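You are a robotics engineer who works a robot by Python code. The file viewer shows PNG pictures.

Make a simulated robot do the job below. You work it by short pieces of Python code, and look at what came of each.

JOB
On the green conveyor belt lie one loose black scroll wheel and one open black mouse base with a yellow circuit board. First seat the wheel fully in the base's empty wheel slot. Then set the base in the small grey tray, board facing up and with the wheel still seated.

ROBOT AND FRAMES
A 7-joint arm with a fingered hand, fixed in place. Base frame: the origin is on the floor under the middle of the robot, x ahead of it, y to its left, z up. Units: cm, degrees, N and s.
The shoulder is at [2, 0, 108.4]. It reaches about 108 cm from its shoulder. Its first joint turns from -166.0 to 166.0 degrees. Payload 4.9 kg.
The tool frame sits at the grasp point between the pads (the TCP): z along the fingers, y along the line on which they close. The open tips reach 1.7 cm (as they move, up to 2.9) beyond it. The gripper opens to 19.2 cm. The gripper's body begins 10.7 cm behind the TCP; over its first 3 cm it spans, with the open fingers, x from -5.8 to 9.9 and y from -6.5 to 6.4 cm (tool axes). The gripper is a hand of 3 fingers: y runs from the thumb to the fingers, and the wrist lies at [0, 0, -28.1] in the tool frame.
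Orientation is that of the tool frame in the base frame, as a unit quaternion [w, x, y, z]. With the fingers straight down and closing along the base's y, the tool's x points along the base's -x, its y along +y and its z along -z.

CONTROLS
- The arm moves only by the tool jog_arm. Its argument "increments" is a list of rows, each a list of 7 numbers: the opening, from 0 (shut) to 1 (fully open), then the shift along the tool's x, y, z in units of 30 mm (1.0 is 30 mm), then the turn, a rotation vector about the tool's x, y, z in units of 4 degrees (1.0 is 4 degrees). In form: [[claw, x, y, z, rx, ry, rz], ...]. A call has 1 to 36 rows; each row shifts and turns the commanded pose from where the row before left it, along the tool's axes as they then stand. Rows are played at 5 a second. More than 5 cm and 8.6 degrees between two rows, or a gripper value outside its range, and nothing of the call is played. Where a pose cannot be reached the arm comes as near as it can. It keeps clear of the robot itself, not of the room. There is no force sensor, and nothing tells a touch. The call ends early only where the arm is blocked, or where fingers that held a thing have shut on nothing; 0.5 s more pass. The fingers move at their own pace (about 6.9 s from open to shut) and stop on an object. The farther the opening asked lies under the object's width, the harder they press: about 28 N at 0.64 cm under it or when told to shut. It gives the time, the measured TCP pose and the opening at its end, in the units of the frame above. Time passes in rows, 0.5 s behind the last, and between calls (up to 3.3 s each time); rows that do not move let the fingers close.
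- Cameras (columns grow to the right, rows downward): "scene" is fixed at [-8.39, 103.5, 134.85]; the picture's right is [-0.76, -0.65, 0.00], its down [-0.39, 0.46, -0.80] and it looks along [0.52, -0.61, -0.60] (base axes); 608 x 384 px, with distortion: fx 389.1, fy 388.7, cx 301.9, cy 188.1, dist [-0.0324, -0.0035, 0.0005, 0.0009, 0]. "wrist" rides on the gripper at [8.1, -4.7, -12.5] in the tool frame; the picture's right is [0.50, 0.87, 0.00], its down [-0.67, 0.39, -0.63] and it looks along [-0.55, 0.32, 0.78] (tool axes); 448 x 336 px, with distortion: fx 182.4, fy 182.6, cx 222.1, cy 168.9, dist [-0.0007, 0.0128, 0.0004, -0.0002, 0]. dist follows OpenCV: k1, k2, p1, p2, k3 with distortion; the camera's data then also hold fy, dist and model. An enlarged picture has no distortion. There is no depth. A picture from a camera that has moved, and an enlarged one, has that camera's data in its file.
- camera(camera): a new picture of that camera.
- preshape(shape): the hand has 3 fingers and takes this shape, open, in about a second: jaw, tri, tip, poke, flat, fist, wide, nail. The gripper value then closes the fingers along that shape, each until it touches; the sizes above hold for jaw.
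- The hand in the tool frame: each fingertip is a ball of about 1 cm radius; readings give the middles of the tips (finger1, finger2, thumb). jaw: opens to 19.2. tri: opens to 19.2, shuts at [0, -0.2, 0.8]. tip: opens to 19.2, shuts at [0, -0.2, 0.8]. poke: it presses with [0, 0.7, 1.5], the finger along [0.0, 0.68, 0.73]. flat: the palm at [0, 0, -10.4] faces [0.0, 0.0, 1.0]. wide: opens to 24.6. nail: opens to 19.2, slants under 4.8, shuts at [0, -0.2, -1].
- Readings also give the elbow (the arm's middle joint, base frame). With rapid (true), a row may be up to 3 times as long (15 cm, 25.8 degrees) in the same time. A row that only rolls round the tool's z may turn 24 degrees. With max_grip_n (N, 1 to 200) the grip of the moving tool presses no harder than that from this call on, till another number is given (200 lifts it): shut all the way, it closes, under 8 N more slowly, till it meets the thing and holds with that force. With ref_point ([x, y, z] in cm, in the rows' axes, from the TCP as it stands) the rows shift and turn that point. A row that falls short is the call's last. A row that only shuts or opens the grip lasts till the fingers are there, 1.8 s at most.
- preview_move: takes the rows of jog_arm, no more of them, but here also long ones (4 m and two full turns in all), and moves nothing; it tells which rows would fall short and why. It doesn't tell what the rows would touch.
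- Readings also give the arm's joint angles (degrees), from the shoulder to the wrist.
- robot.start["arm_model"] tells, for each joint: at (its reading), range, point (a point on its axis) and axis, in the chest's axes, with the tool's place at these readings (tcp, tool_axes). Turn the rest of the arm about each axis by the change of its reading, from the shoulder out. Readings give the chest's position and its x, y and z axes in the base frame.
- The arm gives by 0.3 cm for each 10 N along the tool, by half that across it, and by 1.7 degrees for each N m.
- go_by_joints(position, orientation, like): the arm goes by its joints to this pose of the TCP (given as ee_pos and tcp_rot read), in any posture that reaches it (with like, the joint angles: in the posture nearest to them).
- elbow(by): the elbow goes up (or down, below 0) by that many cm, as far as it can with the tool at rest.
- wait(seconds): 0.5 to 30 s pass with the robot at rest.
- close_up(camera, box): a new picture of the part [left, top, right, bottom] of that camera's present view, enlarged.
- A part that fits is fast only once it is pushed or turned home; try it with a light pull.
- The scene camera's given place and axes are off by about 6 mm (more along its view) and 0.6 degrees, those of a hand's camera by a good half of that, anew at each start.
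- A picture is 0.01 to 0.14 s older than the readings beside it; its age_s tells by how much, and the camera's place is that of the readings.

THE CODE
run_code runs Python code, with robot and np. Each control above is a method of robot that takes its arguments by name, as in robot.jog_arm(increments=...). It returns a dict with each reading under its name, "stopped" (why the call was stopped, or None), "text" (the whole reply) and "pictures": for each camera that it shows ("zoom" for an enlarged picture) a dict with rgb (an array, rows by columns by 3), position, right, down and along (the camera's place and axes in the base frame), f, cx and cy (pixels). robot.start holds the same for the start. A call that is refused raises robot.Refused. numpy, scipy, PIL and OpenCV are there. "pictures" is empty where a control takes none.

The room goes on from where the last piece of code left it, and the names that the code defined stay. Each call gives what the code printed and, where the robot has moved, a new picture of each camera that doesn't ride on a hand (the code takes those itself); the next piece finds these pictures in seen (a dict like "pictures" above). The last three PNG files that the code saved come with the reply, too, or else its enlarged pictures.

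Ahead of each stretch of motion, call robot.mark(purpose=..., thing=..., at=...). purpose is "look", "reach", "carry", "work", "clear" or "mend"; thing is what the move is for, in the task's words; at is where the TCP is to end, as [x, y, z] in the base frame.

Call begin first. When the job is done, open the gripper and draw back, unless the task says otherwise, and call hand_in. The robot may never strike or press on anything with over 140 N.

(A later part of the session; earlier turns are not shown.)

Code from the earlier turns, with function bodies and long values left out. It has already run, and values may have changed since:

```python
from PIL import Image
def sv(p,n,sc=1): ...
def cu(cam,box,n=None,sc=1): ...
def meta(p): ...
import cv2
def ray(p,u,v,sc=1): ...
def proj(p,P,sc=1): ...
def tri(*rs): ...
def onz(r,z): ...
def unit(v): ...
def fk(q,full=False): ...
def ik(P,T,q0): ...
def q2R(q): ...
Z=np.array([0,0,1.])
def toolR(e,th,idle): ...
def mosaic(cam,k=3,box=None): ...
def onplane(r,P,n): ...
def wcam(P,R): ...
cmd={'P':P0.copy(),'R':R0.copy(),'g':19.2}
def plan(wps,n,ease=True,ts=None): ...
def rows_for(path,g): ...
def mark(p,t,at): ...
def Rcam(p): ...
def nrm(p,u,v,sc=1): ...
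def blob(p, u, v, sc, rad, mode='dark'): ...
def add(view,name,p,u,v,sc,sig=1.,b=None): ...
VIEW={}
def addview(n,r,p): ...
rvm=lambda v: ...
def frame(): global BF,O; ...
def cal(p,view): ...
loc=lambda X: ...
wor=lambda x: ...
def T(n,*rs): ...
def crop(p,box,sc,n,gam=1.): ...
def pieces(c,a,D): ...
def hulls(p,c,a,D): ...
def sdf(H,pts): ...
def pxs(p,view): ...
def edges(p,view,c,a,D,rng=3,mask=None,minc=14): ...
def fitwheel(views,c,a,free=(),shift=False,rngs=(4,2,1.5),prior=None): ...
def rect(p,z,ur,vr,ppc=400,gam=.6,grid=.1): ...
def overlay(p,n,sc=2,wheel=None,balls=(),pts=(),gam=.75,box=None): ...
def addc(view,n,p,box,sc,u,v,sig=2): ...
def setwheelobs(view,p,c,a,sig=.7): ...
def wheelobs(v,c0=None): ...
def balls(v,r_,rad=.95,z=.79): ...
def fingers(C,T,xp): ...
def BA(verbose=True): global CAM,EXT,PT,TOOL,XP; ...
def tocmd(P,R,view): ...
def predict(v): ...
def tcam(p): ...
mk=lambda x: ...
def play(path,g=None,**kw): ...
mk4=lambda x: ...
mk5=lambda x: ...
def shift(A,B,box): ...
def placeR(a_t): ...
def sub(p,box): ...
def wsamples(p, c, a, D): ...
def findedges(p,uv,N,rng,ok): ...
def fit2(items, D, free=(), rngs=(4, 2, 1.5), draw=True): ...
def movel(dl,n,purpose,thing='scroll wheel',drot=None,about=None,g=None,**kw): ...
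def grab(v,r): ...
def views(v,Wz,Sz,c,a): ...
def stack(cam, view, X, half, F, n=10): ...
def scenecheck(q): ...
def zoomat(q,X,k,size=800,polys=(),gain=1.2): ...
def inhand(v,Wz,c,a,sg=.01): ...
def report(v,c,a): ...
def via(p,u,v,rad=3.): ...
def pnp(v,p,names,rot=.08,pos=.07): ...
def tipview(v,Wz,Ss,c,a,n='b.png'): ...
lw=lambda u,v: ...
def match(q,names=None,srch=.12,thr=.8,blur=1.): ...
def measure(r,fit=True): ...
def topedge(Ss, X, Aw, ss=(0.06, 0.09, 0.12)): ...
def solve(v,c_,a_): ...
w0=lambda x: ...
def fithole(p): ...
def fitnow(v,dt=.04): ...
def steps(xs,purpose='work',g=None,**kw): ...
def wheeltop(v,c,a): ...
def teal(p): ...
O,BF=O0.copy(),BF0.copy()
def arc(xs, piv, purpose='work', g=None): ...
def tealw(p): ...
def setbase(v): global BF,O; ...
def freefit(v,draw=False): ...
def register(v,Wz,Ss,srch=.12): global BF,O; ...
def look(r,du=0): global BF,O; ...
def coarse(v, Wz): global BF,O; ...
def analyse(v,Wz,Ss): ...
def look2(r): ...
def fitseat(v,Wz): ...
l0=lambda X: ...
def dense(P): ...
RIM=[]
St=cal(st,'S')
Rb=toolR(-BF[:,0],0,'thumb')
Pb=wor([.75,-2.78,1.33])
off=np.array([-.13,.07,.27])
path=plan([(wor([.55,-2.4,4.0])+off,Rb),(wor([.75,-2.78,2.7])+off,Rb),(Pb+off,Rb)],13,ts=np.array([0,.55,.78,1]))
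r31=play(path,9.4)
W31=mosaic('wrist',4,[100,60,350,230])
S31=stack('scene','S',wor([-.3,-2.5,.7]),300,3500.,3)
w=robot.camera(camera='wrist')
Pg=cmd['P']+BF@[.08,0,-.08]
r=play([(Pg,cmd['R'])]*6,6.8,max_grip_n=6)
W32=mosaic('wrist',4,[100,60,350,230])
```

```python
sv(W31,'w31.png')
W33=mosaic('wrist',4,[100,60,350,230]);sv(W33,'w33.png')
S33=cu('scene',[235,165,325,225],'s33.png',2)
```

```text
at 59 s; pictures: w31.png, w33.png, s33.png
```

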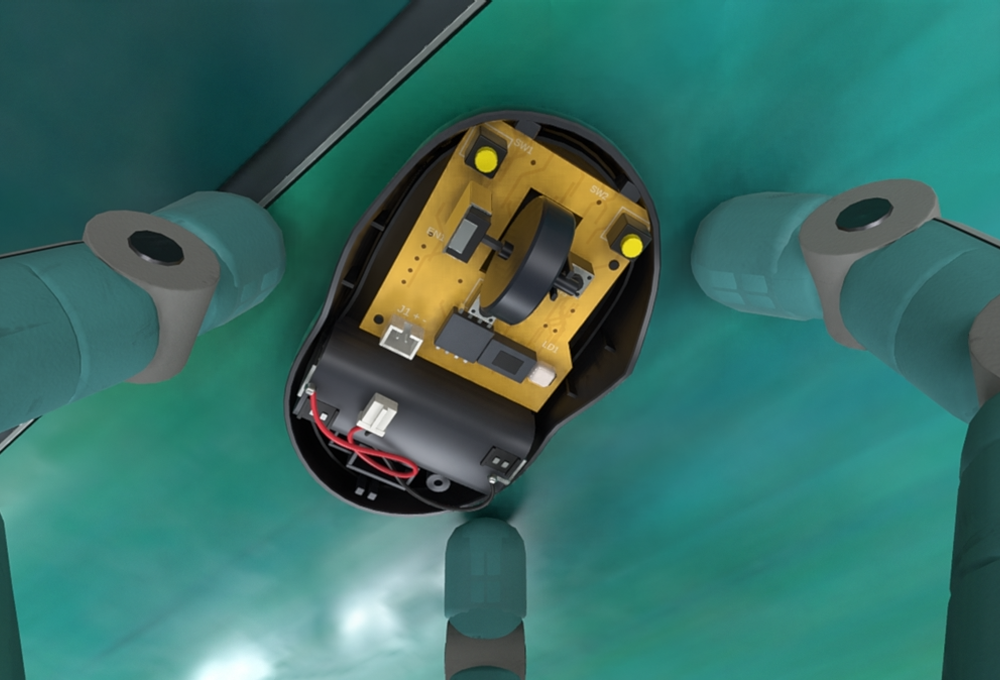

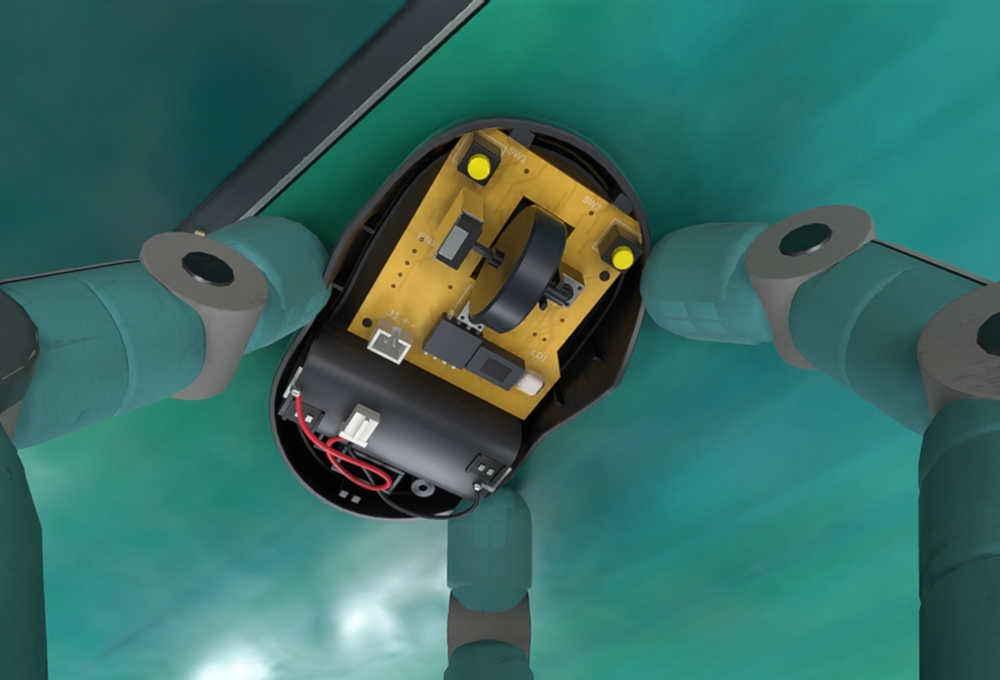

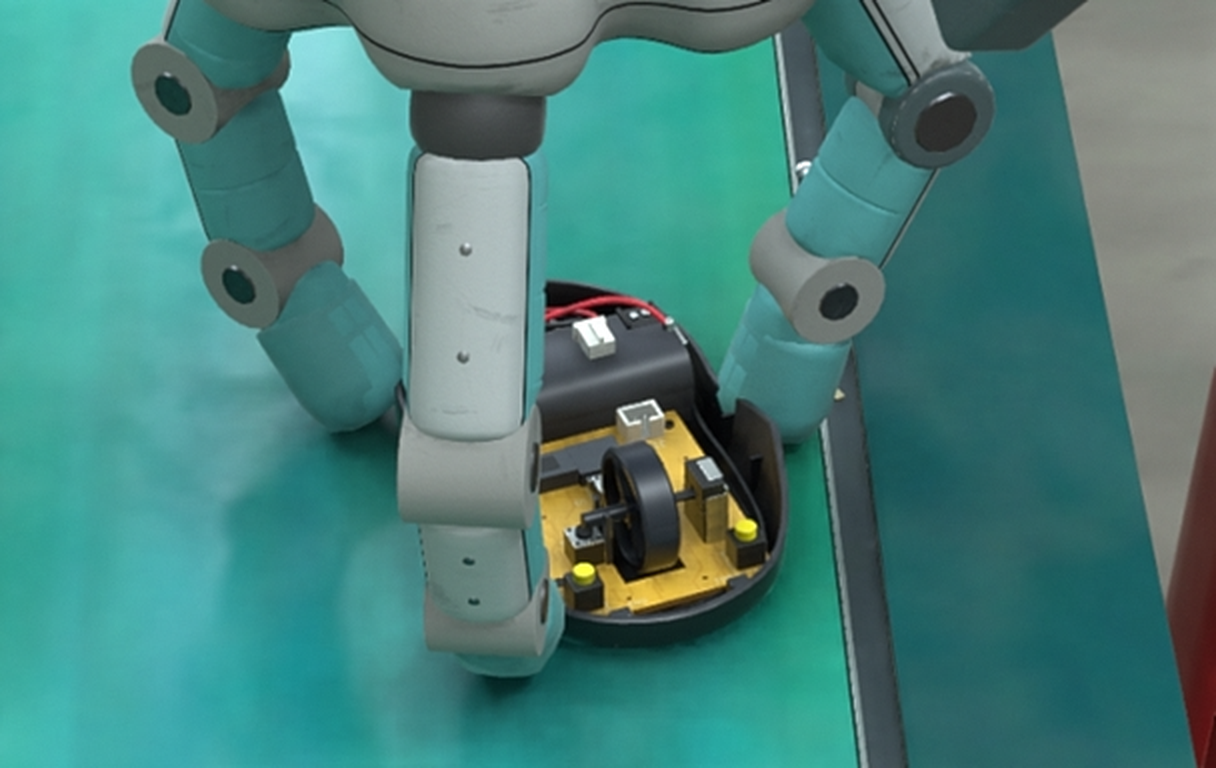

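```python
addview('W33',r,W33);predict('W33')
try:
    register('W33',W33,cal(S33,'S'));fitseat('W33',W33)
except Exception as e: print('err',e)
print(O,np.degrees(np.arctan2(BF[1,0],BF[0,0])),loc(np.array(r['ee_pos'])))
C=np.array([[32.7,65.2],[43.0,75.05],[29.598,88.824],[19.321,78.889]])
Tc=np.r_[C.mean(0),0];tu=unit(np.r_[(C[1]-C[0])+(C[2]-C[3]),0]);tv=np.cross(Z,tu)
print(Tc,tu,np.degrees(np.arctan2(tu[1],tu[0])),np.linalg.norm(C[1]-C[0]),np.linalg.norm(C[2]-C[1]))
dy=np.degrees(np.arctan2(tu[1],tu[0])-np.arctan2(BF[1,0],BF[0,0]))
Rt=rvm([0,0,dy])@cmd['R']
Pt=Tc+1.2*tu;Pt[2]=cmd['P'][2]+.25
print(dy,Pt)
for g,rad in((7.3,4.65),(9.2,5.6)):
    for d in([.866,.5,0],[-.866,.5,0],[0,-1,0]):
        x=Pt-Tc+Rt@np.array(d)*rad;print(g,x@tu,x@tv)
path=plan([(cmd['P']+[0,0,4.5],cmd['R']),((cmd['P']+Pt)/2+[0,0,7],rvm([0,0,dy/2])@cmd['R']),(Pt+[0,0,3],Rt),(Pt,Rt)],24)
print(robot.preview_move(increments=rows_for(path,6.8))['text'])
```

```text
W33 tool [-0.121  0.004  0.051] [-0.254  0.062 -0.024] base [-1.338 -0.441  7.195] SW1:0.3 J1:0.5 pm:0.8 LD1:0.5 sw1c:0.2 tab:0.7 SW2:0.6 a3:0.5 a4:0.4 b:0.2 c:0.6 d:0.3 e1:0.3 e2:0.3 e3:0.7 pin:0.5 Stab:0.8 Sc:0.2 Sd:1.5 Spin:1.0
seat [-0.134 -0.045  0.829] [-1.     0.009 -0.007] at z .85: [-0.141 -0.037  0.85 ] 255 0.1633922879364754
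[40.063 51.521 75.741] 64.16030079943903 [ 0.895 -2.585  1.159]
[31.155 76.991  0.   ] [0.721 0.693 0.   ] 43.87586257909128 14.251754277982759 19.218134144604154
-20.28443822034774 [32.02  77.822 77.511]
7.3 3.3906732950709255 4.1015240002056705
7.3 3.6567876249231226 -3.9478783132240256
7.3 -3.4474609199940525 -0.1536456869816349
9.2 3.8382302048165977 4.939469763688548
9.2 4.1587119784020405 -4.754434097646138
9.2 -4.396942183218643 -0.18503566604239988
would fall short: row 17, 18, 19, 20, 21 (row 17: the arm is stretched; short by 1.4 cm and 1.0 degrees; no clear posture reaches the last pose from here; it does with the tool turned by [30.0, 0.0, 0.0] degrees about the base axes)
fingertips at the last pose, as now bent (base frame): [[31.0, 82.1, 76.4], [36.5, 76.7, 76.4], [28.9, 74.3, 76.3]]
at 59 s; pictures: scene
```

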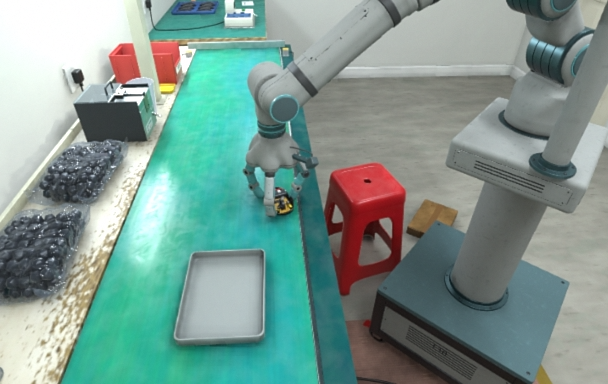

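```python
am=robot.start['arm_model'];print(am)
print(r['text'])
for R_ in (76,78,79,79.5,80,80.5,81):
    d=unit(Tc-[2,0,0]);P=np.array([2,0,0])+d*R_;P[2]=77.5
    path=plan([(cmd['P']+[0,0,4.5],cmd['R']),(P+[0,0,4],cmd['R']),(P,cmd['R'])],20)
    print(R_,robot.preview_move(increments=rows_for(path,6.8))['text'].split('\n')[0])
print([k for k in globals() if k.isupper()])
```

```text
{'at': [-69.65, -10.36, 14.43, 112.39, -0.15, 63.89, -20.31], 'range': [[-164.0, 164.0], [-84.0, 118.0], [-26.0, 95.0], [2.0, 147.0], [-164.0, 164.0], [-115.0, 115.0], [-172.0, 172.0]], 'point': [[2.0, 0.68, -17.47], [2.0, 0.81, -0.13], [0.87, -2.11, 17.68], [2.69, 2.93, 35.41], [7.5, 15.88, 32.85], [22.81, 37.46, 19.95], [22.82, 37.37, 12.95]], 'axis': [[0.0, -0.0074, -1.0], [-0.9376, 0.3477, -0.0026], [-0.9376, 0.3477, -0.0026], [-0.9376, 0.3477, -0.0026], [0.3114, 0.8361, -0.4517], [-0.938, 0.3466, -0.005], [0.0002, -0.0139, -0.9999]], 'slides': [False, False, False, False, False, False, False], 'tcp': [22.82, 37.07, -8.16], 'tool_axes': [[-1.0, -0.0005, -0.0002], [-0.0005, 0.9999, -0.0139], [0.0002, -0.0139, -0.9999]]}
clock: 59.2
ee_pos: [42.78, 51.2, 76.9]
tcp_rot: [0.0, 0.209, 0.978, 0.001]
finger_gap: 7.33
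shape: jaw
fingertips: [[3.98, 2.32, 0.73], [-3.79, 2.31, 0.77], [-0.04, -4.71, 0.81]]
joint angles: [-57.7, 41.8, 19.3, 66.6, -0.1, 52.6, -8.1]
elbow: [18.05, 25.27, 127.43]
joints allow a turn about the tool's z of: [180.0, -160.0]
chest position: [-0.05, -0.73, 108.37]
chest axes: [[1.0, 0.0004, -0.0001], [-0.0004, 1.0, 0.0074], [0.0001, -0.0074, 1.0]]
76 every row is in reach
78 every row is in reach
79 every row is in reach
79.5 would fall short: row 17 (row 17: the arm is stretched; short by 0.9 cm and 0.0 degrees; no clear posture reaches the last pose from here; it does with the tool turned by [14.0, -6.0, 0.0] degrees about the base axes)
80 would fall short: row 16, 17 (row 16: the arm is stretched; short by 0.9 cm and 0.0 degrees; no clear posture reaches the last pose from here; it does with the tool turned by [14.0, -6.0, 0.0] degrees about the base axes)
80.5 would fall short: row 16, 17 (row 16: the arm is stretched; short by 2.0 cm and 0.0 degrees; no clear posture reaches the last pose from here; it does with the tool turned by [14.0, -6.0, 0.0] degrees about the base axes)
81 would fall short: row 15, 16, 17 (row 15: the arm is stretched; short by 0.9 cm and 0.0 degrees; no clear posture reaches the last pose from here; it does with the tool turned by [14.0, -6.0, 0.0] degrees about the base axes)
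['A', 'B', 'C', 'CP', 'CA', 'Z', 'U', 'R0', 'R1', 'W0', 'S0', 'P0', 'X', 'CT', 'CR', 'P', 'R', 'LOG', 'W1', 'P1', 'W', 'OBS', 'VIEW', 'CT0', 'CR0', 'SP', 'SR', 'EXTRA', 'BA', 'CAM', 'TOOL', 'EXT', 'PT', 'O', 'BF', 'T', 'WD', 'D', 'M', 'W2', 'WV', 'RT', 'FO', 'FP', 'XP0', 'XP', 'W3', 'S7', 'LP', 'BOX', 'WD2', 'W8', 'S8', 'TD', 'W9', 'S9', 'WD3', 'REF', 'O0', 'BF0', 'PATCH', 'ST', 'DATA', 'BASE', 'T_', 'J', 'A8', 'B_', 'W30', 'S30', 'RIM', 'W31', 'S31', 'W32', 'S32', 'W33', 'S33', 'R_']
at 59 s; pictures: scene
```

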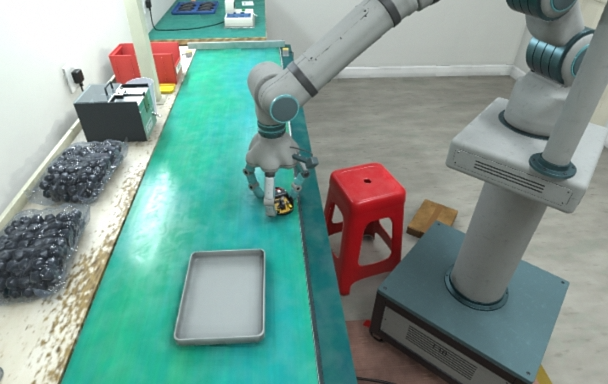

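```python
print(type(RIM),np.array(list(RIM.values()) if isinstance(RIM,dict) else RIM))
# inner rim edge of the tray from the calibrated zoom
edges={'near(-v)':[(480,81),(660,73),(860,65)],'+u':[(419,130),(370,370),(318,610)],'-u':[(899,110),(897,350),(893,580)],'far(+v)':[(370,656),(600,645),(840,632)]}
for k,v in edges.items():
    X=np.array([onz(ray(St,a,b,2),77.15) for a,b in v])-Tc
    print(k,np.c_[X@tu,X@tv].round(2).tolist())
for k,v in {'floor -v':[(520,122),(680,115),(820,108)],'floor+u':[(432,200),(395,400),(358,600)],'outer bottom +v':[(400,703),(600,692),(840,678)]}.items():
    X=np.array([onz(ray(St,a,b,2),75.2 if 'floor' in k else 75) for a,b in v])-Tc
    print(k,np.c_[X@tu,X@tv].round(2).tolist())
```

```text
<class 'list'> []
near(-v) [[5.79, -9.71], [0.29, -9.72], [-5.88, -9.7]]
+u [[7.34, -7.78], [7.25, 1.02], [7.25, 8.36]]
-u [[-7.12, -7.75], [-7.19, 1.21], [-7.2, 8.38]]
far(+v) [[5.72, 9.72], [0.06, 9.76], [-5.89, 9.77]]
floor -v [[4.85, -9.75], [-0.12, -9.76], [-4.5, -9.79]]
floor+u [[7.1, -6.72], [6.98, 0.57], [6.87, 6.85]]
outer bottom +v [[5.34, 9.72], [0.33, 9.73], [-5.75, 9.71]]
at 59 s; pictures: none, as the robot has not moved
```

```python
Pa=np.array(r['ee_pos']);Ra=q2R(r['tcp_rot'])
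th=np.linspace(0,2*np.pi,48,endpoint=False)
sg=lambda x,p:np.sign(x)*abs(x)**p
outl=np.c_[-.13+3.2*sg(np.cos(th),2/3.),-2.75+5.2*sg(np.sin(th),2/3.),np.zeros(48)]
outT=(wor(outl)-Pa)@Ra   # tool frame
im=W33['rgb'].copy()
for q in proj(cal(W33,'W33'),wor(outl)): cv2.circle(im,tuple(map(int,q)),3,(255,0,0),-1)
Image.fromarray(im).save('ol.png')
FD=np.array([[.866,.5,0],[-.866,.5,0],[0,-1,0]])
TB=np.array([tu,tv,Z]).T
def clear(yaw,uv,rad=5.25):
    R=rvm([0,0,yaw])@cmd['R']
    f=(FD*(rad+.5))@R.T@TB+np.r_[uv,0];b=outT@R.T@TB+np.r_[uv,0]
    cf=min((7.2-abs(f[:,0])).min(),(9.7-abs(f[:,1])).min())-1.15
    cb=min((7.0-abs(b[:,0])).min(),(9.6-abs(b[:,1])).min())
    return cf,cb
for m in(.5,.8):
  for yaw in range(-100,101,10):
    best=None
    for u in np.arange(-4,2,.1):
        for v in np.arange(-6,1,.1):
            d=np.linalg.norm((Tc+u*tu+v*tv-[2,0,0])[:2])
            if best and d>=best[0]: continue
            cf,cb=clear(yaw,(u,v))
            if cf>=m and cb>=m: best=(d,u,v,cf,cb)
    print(m,yaw,np.round(best,2))
```

```text
0.5 -100 [79.82 -0.9  -4.1   0.59  0.52]
0.5 -90 [80.24 -0.7  -3.5   0.51  0.57]
0.5 -80 [80.48 -0.7  -2.9   0.56  0.53]
0.5 -70 [80.55 -0.8  -2.5   0.58  0.5 ]
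0.5 -60 [80.54 -0.9  -2.3   0.55  0.59]
0.5 -50 [81.   -0.4  -2.3   0.5   1.38]
0.5 -40 [81.33  0.   -2.4   0.53  2.14]
0.5 -30 [81.39  0.2  -2.7   0.53  1.67]
0.5 -20 [81.23  0.2  -3.1   0.5   1.13]
0.5 -10 [80.98  0.1  -3.5   0.53  0.52]
0.5 0 [80.78 -0.2  -3.3   0.53  0.57]
0.5 10 [80.42 -0.6  -3.3   0.58  0.53]
0.5 20 [79.92 -1.1  -3.4   0.69  0.5 ]
0.5 30 [79.97 -1.   -3.5   0.51  0.55]
0.5 40 [80.21 -1.   -2.9   0.56  0.51]
0.5 50 [80.37 -1.   -2.5   0.58  0.59]
0.5 60 [80.45 -1.   -2.3   0.51  0.76]
0.5 70 [81.   -0.4  -2.3   0.5   1.57]
0.5 80 [81.33  0.   -2.4   0.53  1.42]
0.5 90 [81.39  0.2  -2.7   0.53  1.07]
0.5 100 [81.23  0.2  -3.1   0.5   1.03]
0.8 -100 [80.22 -0.6  -3.8   0.89  0.82]
Traceback (most recent call last):
  File "code73", line 26, in <module>
    print(m,yaw,np.round(best,2))
                ~~~~~~~~^^^^^^^^
TypeError: unsupported operand type(s) for *: 'NoneType' and 'float'
at 59 s; pictures: ol.png
```

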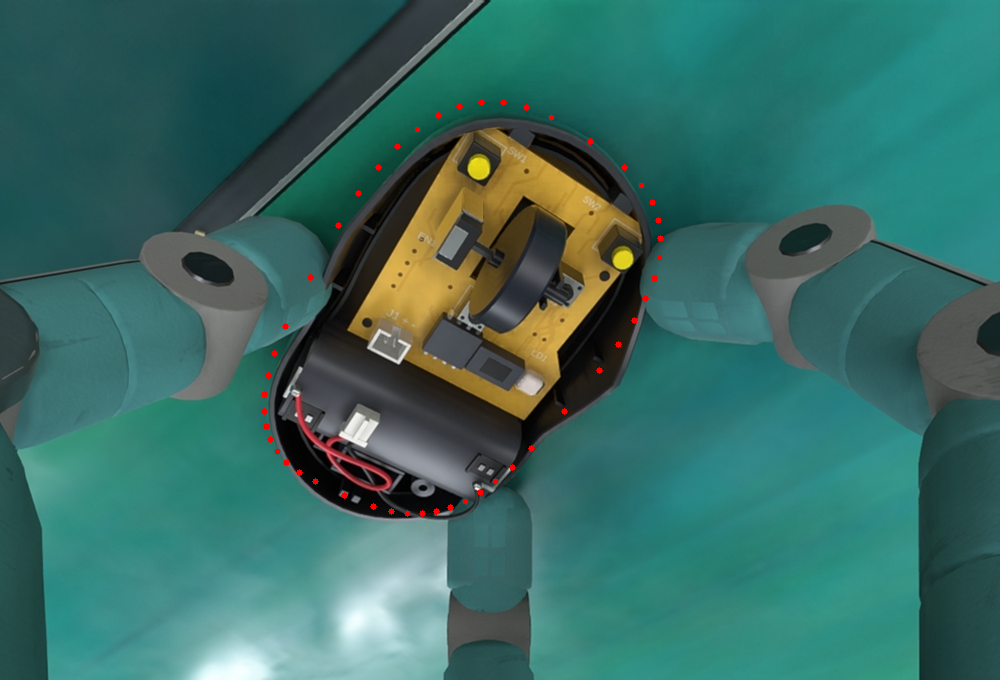

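```python
Pact0=Pa.copy();Rg=cmd['R'].copy()
Pt=Tc-.65*tu-3.05*tv;Pt[2]=77.35
print(clear(18,(-.65,-3.05)),np.linalg.norm((Pt-[2,0,0])[:2]))
mark('carry','mouse base',Pt)
P0_=cmd['P'].copy()
r=play([(P0_+[0,0,h],Rg) for h in(.3,.9,1.7,2.5,3.0)],6.8)
W34=mosaic('wrist',4,[100,60,350,230]);sv(W34,'w34.png')
S34=cu('scene',[235,160,325,220],'s34.png',2)
```

```text
(np.float64(1.0067451638324347), np.float64(0.8283521033421675)) 80.46945019892705
clock: 60.7
ee_pos: [42.83, 51.21, 79.95]
tcp_rot: [0.0, 0.209, 0.978, 0.002]
finger_gap: 7.37
shape: jaw
fingertips: [[3.93, 2.36, 0.84], [-3.86, 2.2, 0.74], [-0.04, -4.71, 0.81]]
joint angles: [-57.7, 39.6, 18.4, 67.1, -0.1, 55.0, -8.1] 
stopped: None
meas-cmd [ 0.185 -0.155 -0.311] [ 0.224 -0.048 -0.179]
at 61 s; pictures: scene, w34.png, s34.png
```

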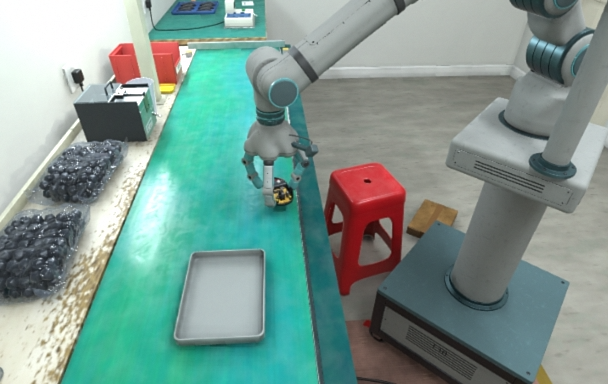

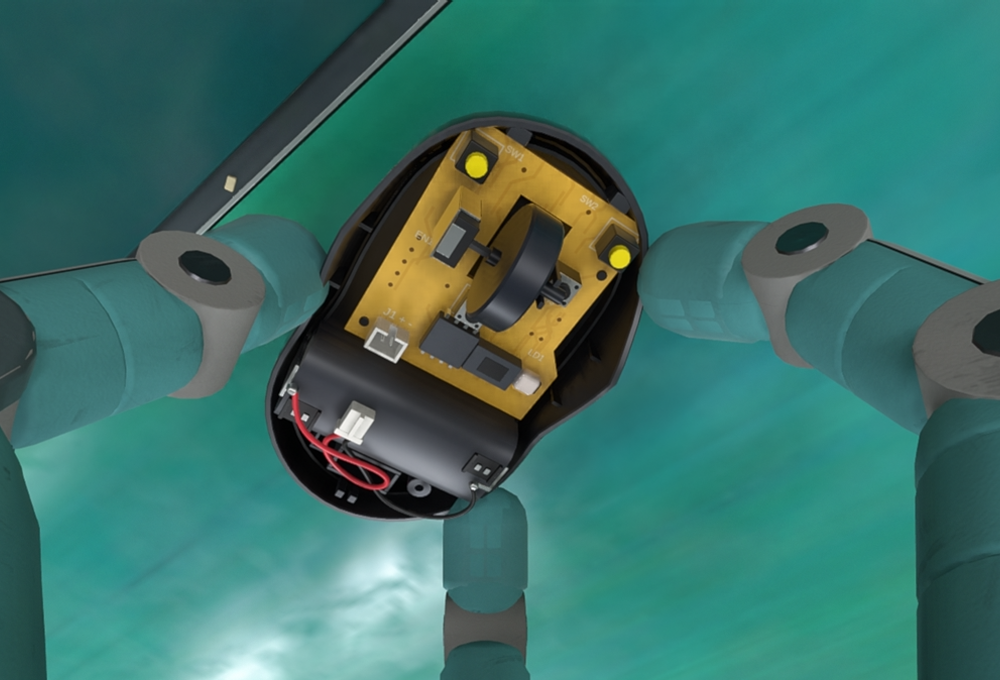

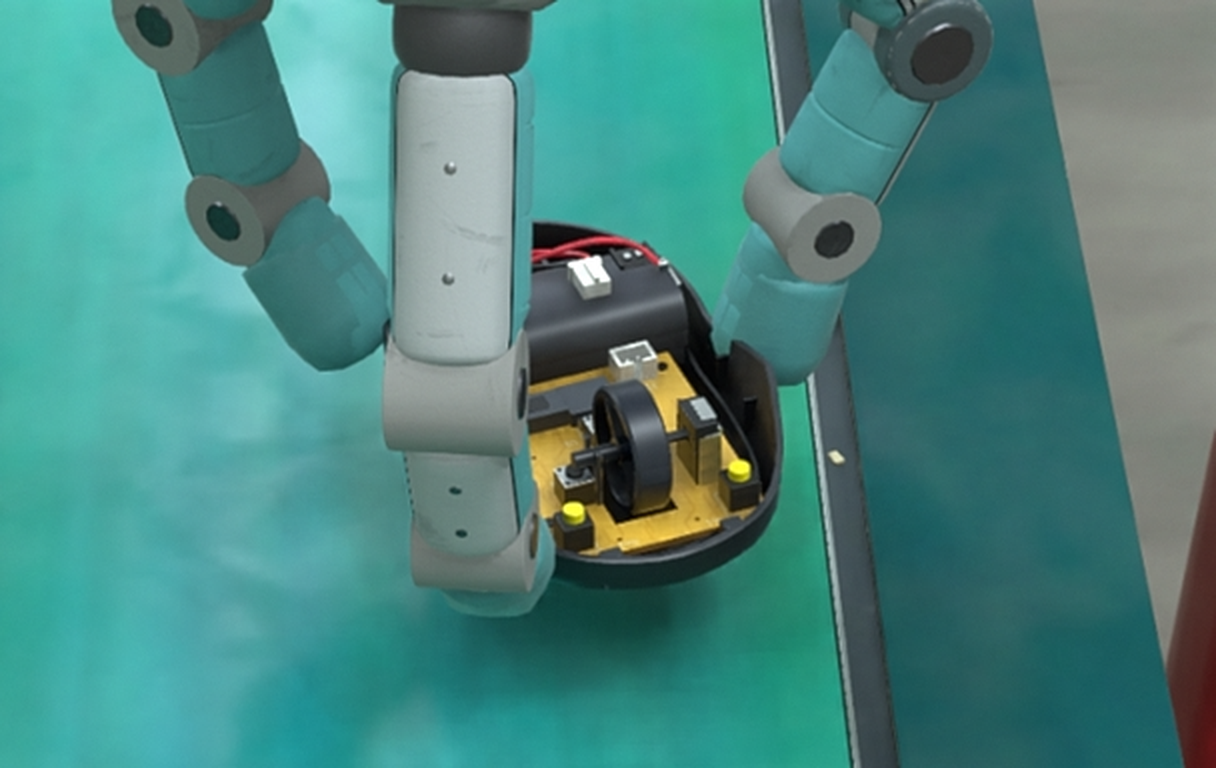

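```python
rd=unit(np.r_[(Pt-[2,0,0])[:2],0]);ax=np.cross(rd,Z)
off=np.array([-.16,.15,.33])
for tilt in(3.5,4,4.5):
    Rt=rvm(ax*tilt)@rvm([0,0,18])@Rg
    Rm=rvm(ax*tilt*.5)@rvm([0,0,9])@Rg
    Ph=Pt+off+[0,0,3.4]
    path=plan([((cmd['P']+Ph)/2+[0,0,2.2],Rm),(Ph,Rt)],16)
    print(tilt,Rt[:,2],np.linalg.norm(Pt+off-28.1*Rt[:,2]-[2,0,108.3]),robot.preview_move(increments=rows_for(path+[(Pt+off,Rt)],6.8))['text'])
print(np.array([p for p,_ in path]).round(1))
```

```text
3.5 [ 0.023  0.056 -0.998] 78.87354986079879 every row is in reach
fingertips at the last pose, as now bent (base frame): [[29.2, 77.1, 76.6], [36.9, 76.2, 76.8], [32.3, 69.7, 76.3]]
4 [ 0.027  0.064 -0.998] 78.6295146512316 every row is in reach
fingertips at the last pose, as now bent (base frame): [[29.2, 77.1, 76.6], [36.9, 76.1, 76.8], [32.3, 69.7, 76.2]]
4.5 [ 0.03   0.072 -0.997] 78.38570697292154 every row is in reach
fingertips at the last pose, as now bent (base frame): [[29.2, 77.1, 76.6], [36.9, 76.2, 76.9], [32.3, 69.7, 76.2]]
[[42.4 51.9 80.4]
 [41.9 53.  80.8]
 [41.2 54.7 81.3]
 [40.5 56.3 81.8]
 [39.8 57.9 82.2]
 [39.1 59.6 82.5]
 [38.4 61.2 82.7]
 [37.7 62.9 82.9]
 [36.9 64.5 82.9]
 [36.2 66.2 82.7]
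 [35.5 67.8 82.5]
 [34.8 69.5 82.2]
 [34.1 71.2 81.9]
 [33.4 72.8 81.5]
 [32.9 73.9 81.2]
 [32.6 74.5 81.1]]
at 61 s; pictures: scene
```

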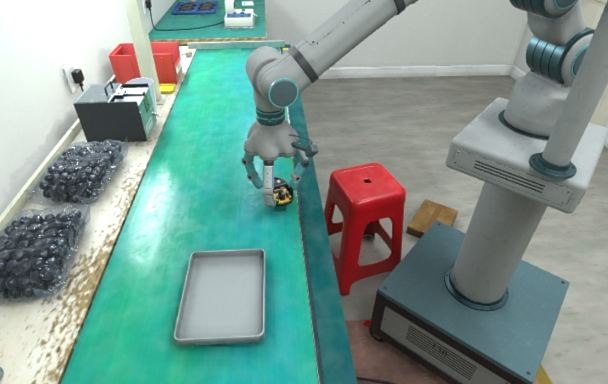

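```python
tilt=4
Rt=rvm(ax*tilt)@rvm([0,0,18])@Rg
Rm=rvm(ax*tilt*.5)@rvm([0,0,9])@Rg
path=plan([((cmd['P']+Ph)/2+[0,0,2.0],Rm),(Ph,Rt)],15)
mark('carry','mouse base',Pt)
r=play(path,6.8)
W35=mosaic('wrist',3,[40,0,410,280]);sv(W35,'w35.png')
S35=cu('scene',[140,225,320,350],'s35.png',2)
print((np.array(r['ee_pos'])-Tc)@TB)
```

```text
clock: 64.7
ee_pos: [32.67, 74.23, 80.58]
tcp_rot: [0.012, 0.054, 0.998, 0.035]
finger_gap: 7.37
shape: jaw
fingertips: [[3.93, 2.36, 0.84], [-3.86, 2.2, 0.74], [-0.04, -4.71, 0.81]]
joint angles: [-72.7, 83.5, -5.0, 19.9, -0.6, 77.8, -11.0] 
stopped: None
meas-cmd [ 0.03  -0.262 -0.5  ] [ 0.242 -0.042 -0.246]
[-0.821 -3.04  80.58 ]
at 65 s; pictures: scene, w35.png, s35.png
```

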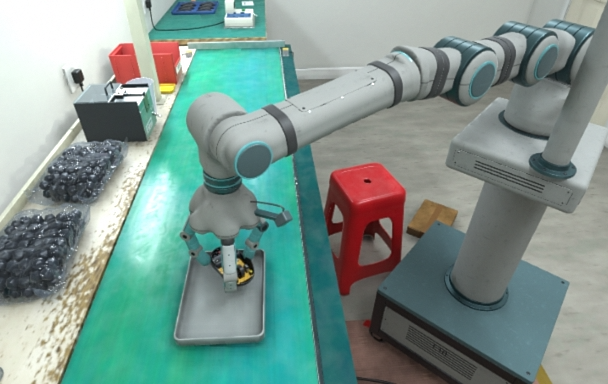

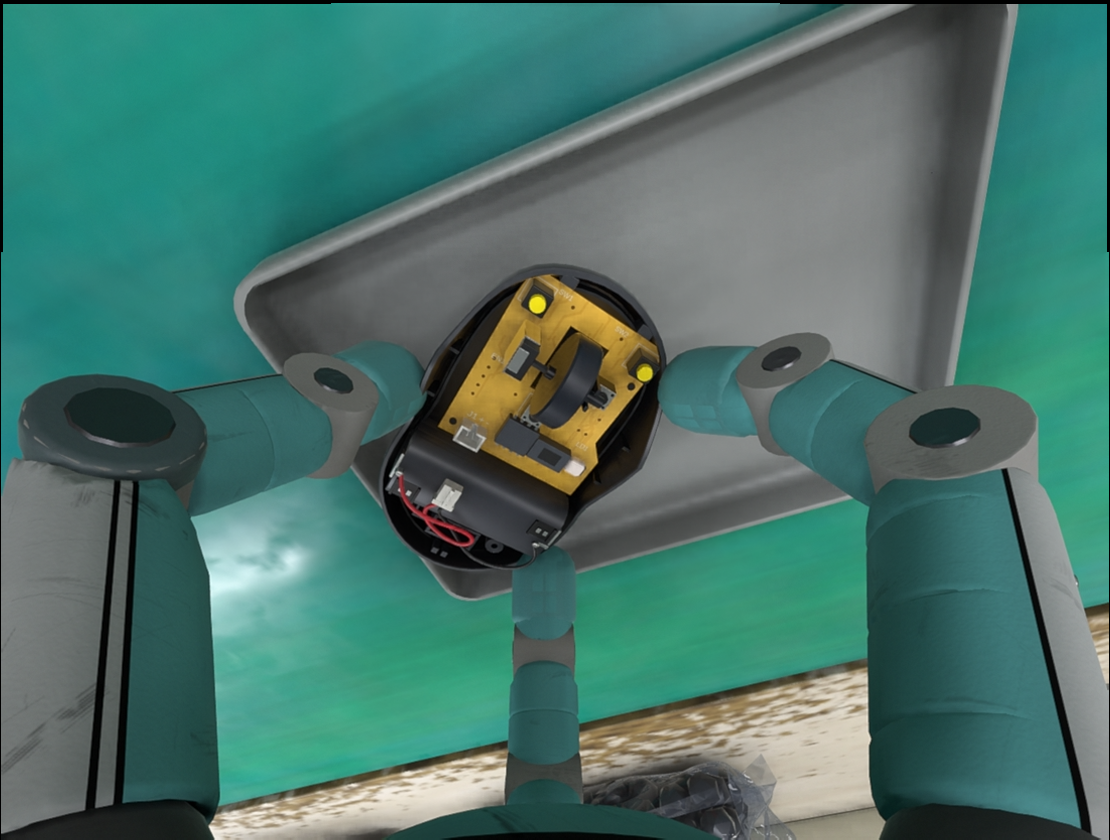

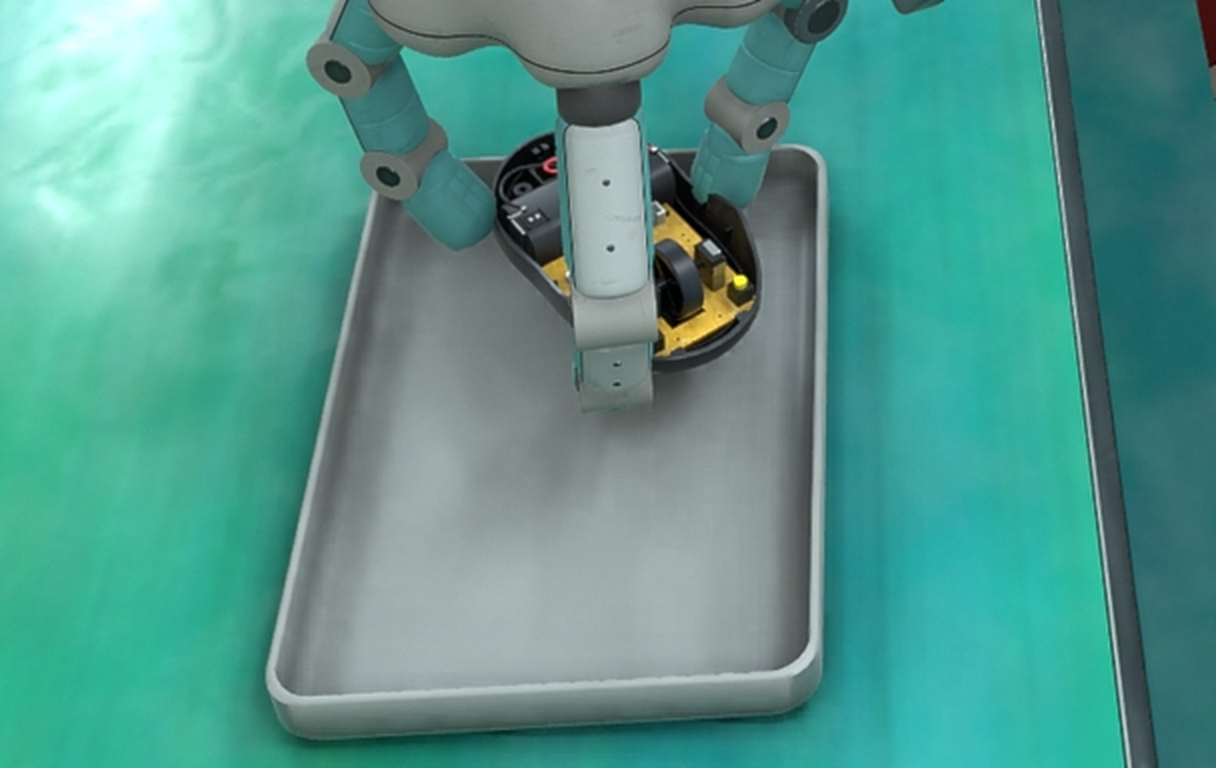

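```python
addview('W35',r,W35);predict('W35');pw=cal(W35,'W35');ps=cal(S35,'S')
ed={'-u':[(300,268),(600,138),(880,17)],'-v':[(255,335),(275,364),(360,478),(435,577)],'+u':[(495,592),(650,549),(840,497)],'+v':[(1003,40),(978,200),(950,370)]}
for zz in(77.15,77.4):
  for k,v in ed.items():
    X=(np.array([onz(ray(pw,a,b),zz) for a,b in v])-Tc)@TB
    print(zz,k,X[:,:2].round(2).tolist())
Pn,Rn=TOOL['W35']
Pg_,Rg_=TOOL['W33']
toNow=lambda X:(np.atleast_2d(X)-Pg_)@Rg_@Rn.T+Pn
B_=(toNow(wor(outl))-Tc)@TB;print(B_.min(0),B_.max(0))
# silhouette of rear rim from both views at several heights
for zz in(79.3,79.8,80.3):
    a=(np.array([onz(ray(pw,*q),zz) for q in[(383,490),(388,520),(405,545),(430,562),(465,570)]])-Tc)@TB
    b=(np.array([onz(ray(ps,*q,2),zz) for q in[(500,170),(520,145),(553,132)]])-Tc)@TB
    print(zz,a[:,:2].round(2).tolist(),b[:,:2].round(2).tolist())
Z35=cu('wrist',[100,60,220,150],'z35.png',2)
Z36=cu('scene',[168,320,212,348],'z36.png',2)
```

```text
77.15 -u [[-7.19, -7.4], [-7.22, 0.89], [-7.25, 7.13]]
77.15 -v [[-6.08, -9.71], [-5.14, -9.77], [-0.47, -9.85], [5.29, -9.9]]
77.15 +u [[7.2, -7.99], [7.17, -1.06], [7.19, 6.46]]
77.15 +v [[-5.9, 9.78], [-2.52, 9.81], [2.7, 9.81]]
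77.4 -u [[-7.23, -7.28], [-7.27, 0.87], [-7.29, 7.01]]
77.4 -v [[-6.15, -9.56], [-5.22, -9.61], [-0.62, -9.69], [5.04, -9.74]]
77.4 +u [[6.92, -7.86], [6.89, -1.04], [6.9, 6.35]]
77.4 +v [[-5.97, 9.61], [-2.64, 9.64], [2.49, 9.65]]
[-5.865 -8.637 79.025] [ 3.234  1.284 79.588]
79.3 [[-1.14, -8.12], [0.03, -8.64], [1.27, -8.72], [2.36, -8.34], [3.22, -7.4]] [[2.93, -7.31], [2.42, -8.38], [1.4, -8.91]]
79.8 [[-1.47, -7.83], [-0.35, -8.32], [0.84, -8.4], [1.89, -8.04], [2.71, -7.14]] [[2.81, -6.83], [2.3, -7.89], [1.29, -8.42]]
80.3 [[-1.81, -7.53], [-0.73, -8.01], [0.41, -8.08], [1.42, -7.73], [2.21, -6.87]] [[2.68, -6.35], [2.18, -7.41], [1.18, -7.92]]
at 65 s; pictures: z35.png, z36.png
```

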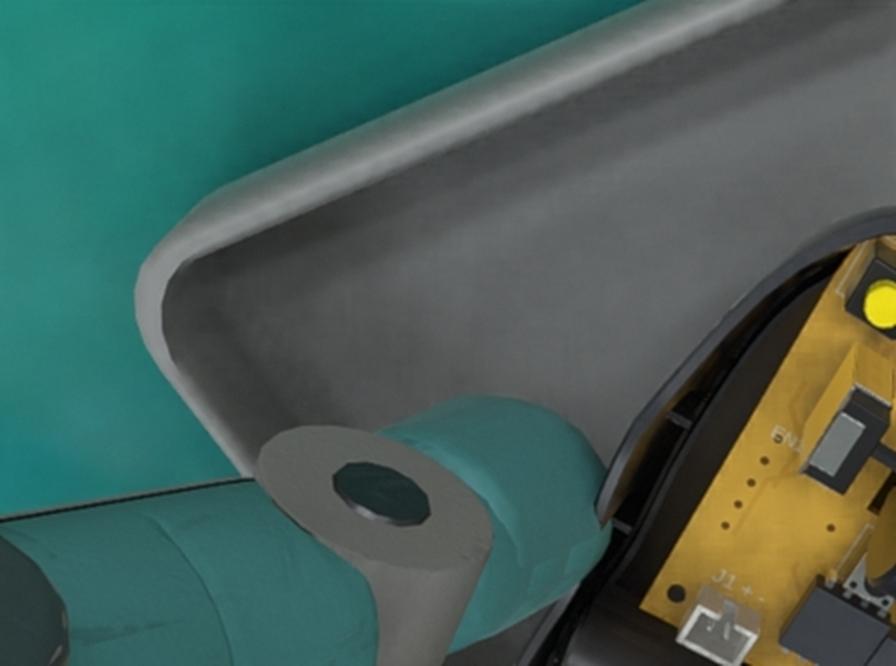

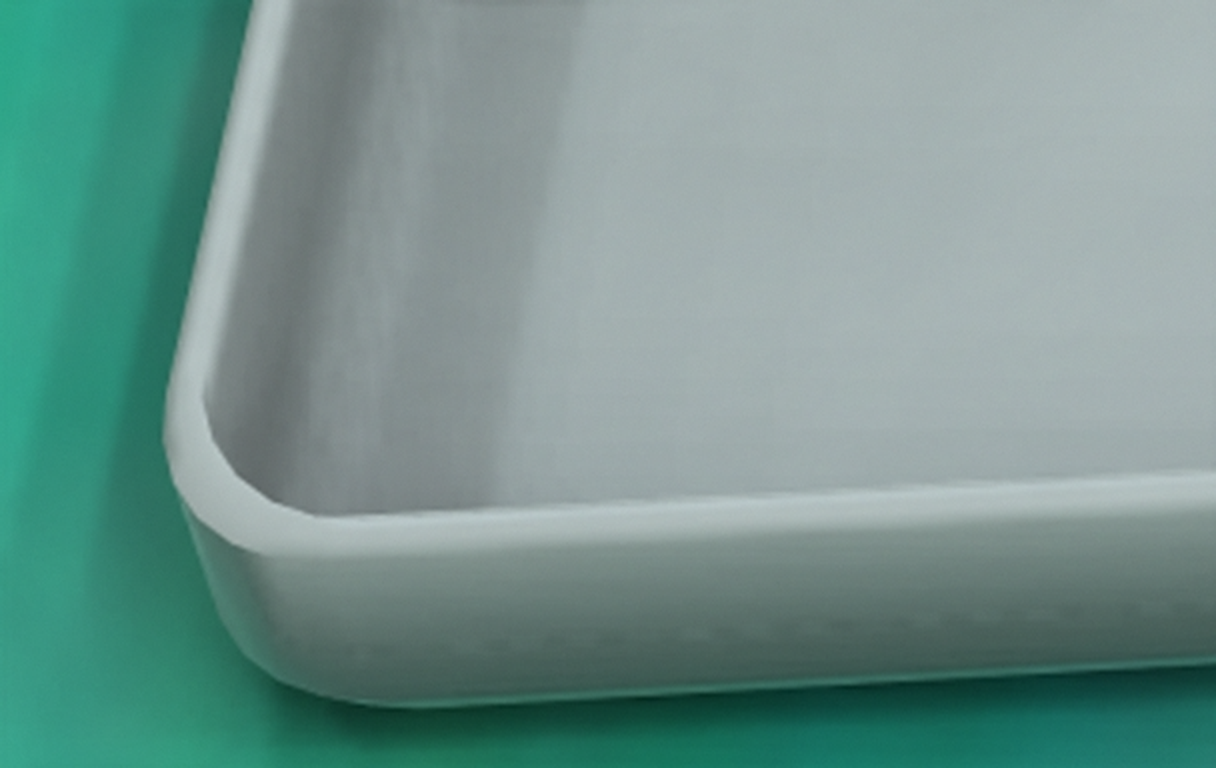

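```python
P1=cmd['P'].copy();dl=np.array([0,0,-3.2])+.08*tu
mark('carry','mouse base',np.array(r['ee_pos'])+dl)
r=play([(P1+dl*k,Rt) for k in(.12,.33,.55,.73,.86,.95,1)],6.8)
W36=mosaic('wrist',4,[100,60,350,230]);sv(W36,'w36.png')
S36=cu('scene',[180,240,280,310],'s36.png',2)
print((np.array(r['ee_pos'])-Tc)@TB)
a=cv2.cvtColor(W34['rgb'],cv2.COLOR_RGB2GRAY);b=cv2.cvtColor(W36['rgb'],cv2.COLOR_RGB2GRAY)
pts=np.float32([[476,165],[619,257],[385,343],[356,420],[418,487],[527,383],[205,265],[802,238],[345,497]])
q,st_,_=cv2.calcOpticalFlowPyrLK(a,b,pts,None,winSize=(31,31));print((q-pts).round(2))
```

```text
clock: 66.8
ee_pos: [32.77, 74.36, 77.73]
tcp_rot: [0.013, 0.054, 0.998, 0.035]
finger_gap: 7.37
shape: jaw
fingertips: [[3.93, 2.36, 0.84], [-3.86, 2.2, 0.74], [-0.04, -4.71, 0.81]]
joint angles: [-72.6, 88.0, -6.6, 17.9, -0.6, 76.9, -11.0] 
stopped: None
meas-cmd [ 0.072 -0.187 -0.15 ] [ 0.236 -0.157 -0.25 ]
[-0.659 -3.016 77.73 ]
[[  0.2    1.78]
 [  0.32   1.25]
 [  0.08   0.71]
 [ -0.57   0.66]
 [  4.53  -5.62]
 [  0.22   0.16]
 [ -0.16   0.21]
 [ -0.65   0.3 ]
 [ 45.07 122.55]]
at 67 s; pictures: scene, w36.png, s36.png
```

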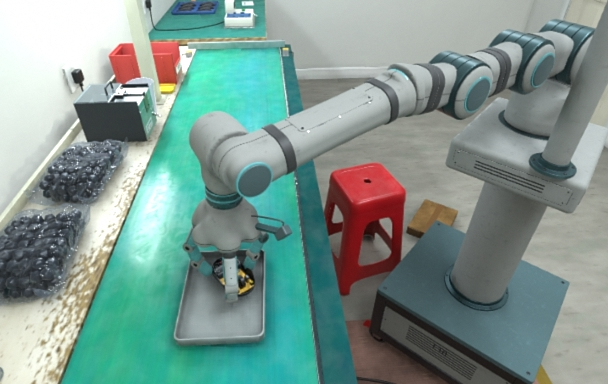

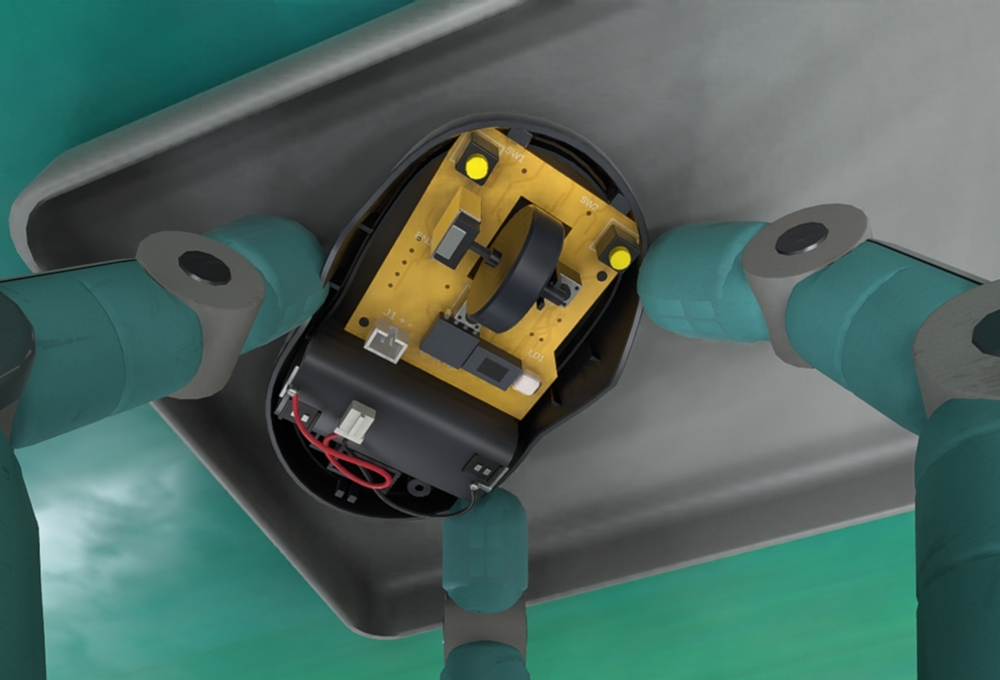

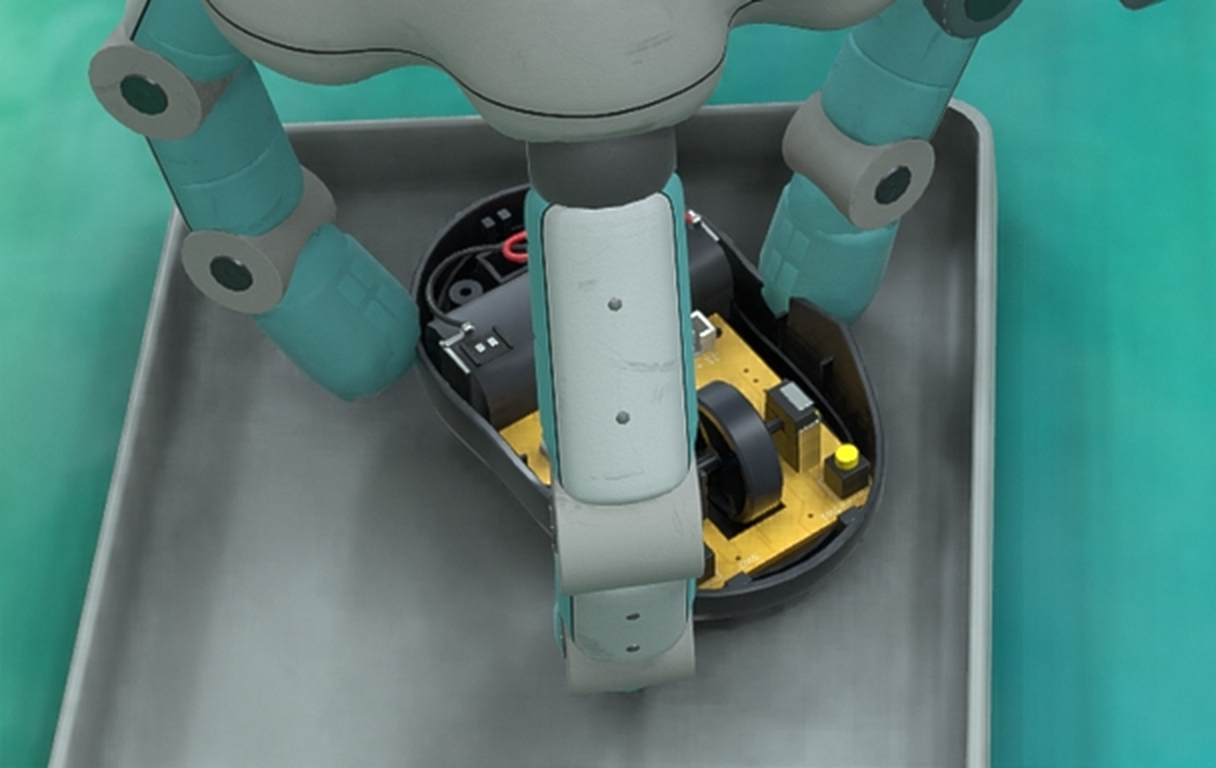

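```python
addview('W36',r,W36);predict('W36');pw6=cal(W36,'W36');print(VIEW['W35'][0],VIEW['W36'][0],VIEW['W33'][0],TOOL['W33'][0])
def flow(Pa_,Pb_,pts,hw=14):
    s=Pa_['f']/Pb_['f'];M=np.array([[s,0,Pa_['cx']-s*Pb_['cx']],[0,s,Pa_['cy']-s*Pb_['cy']]])
    a=Pa_['rgb'].astype(np.float32);b=cv2.warpAffine(Pb_['rgb'].astype(np.float32),M,a.shape[1::-1],flags=cv2.INTER_CUBIC)
    o=[]
    for x,y in pts:
        m=cv2.matchTemplate(b[y-hw-8:y+hw+9,x-hw-8:x+hw+9],a[y-hw:y+hw+1,x-hw:x+hw+1],cv2.TM_CCOEFF_NORMED)
        m=cv2.resize(m,None,fx=20,fy=20,interpolation=cv2.INTER_LANCZOS4);j,i=np.unravel_index(m.argmax(),m.shape);o.append(((i+.5)/20-8.5,(j+.5)/20-8.5,m.max()))
    return np.array(o).round(2)
pts=[[476,165],[619,257],[385,343],[356,420],[363,321],[601,275],[527,383],[205,265],[802,238],[345,497]]
print(np.c_[flow(W34,W35,pts),flow(W34,W36,pts),flow(W34,W33,pts)])
im=W36['rgb'].copy()
for zz,hu,hv,c in((77.15,7.2,9.78,(255,0,0)),(75.3,6.9,9.5,(255,255,0))):
    for s in(-1,1):
        for t in np.linspace(-1,1,25):
            for X in([s*hu,t*hv,zz],[t*hu,s*hv,zz]):
                q=proj(pw6,Tc+TB@X)[0];cv2.circle(im,(int(round(q[0])),int(round(q[1]))),2,c,-1)
Image.fromarray(im).save('o36.png')
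S36b=cu('scene',[195,255,260,300],'s36b.png',2)
```

```text
[32.708 74.325 80.622] [32.833 74.334 77.72 ] [42.833 51.257 76.939] [42.776 51.149 76.99 ]
[[-0.22  0.03  0.99  0.18  1.72  0.98  2.32  2.03  0.99]
 [-0.32 -0.07  0.99  0.32  1.18  0.99  2.97  1.03  1.  ]
 [-0.28 -0.18  0.95  0.03  0.78  0.97  3.18  1.32  0.99]
 [ 1.57 -2.97  0.99  0.18 -0.72  0.99  4.82  2.97  1.  ]
 [-0.22 -0.22  0.99  0.03  0.72  0.99  3.18  1.28  0.99]
 [-0.28 -0.03  0.99  0.12  0.88  0.99  2.88  0.78  1.  ]
 [-0.12 -0.22  0.98  0.12  0.32  0.99  3.22  0.38  0.99]
 [ 0.03 -0.18  0.99 -0.22  0.22  1.    3.03  1.32  1.  ]
 [-0.53 -0.12  0.98 -0.18  0.12  0.98  3.62  1.12  1.  ]
 [-0.18 -0.47  0.95  0.03 -0.38  0.97  3.88  0.12  0.98]]
at 67 s; pictures: o36.png, s36b.png
```

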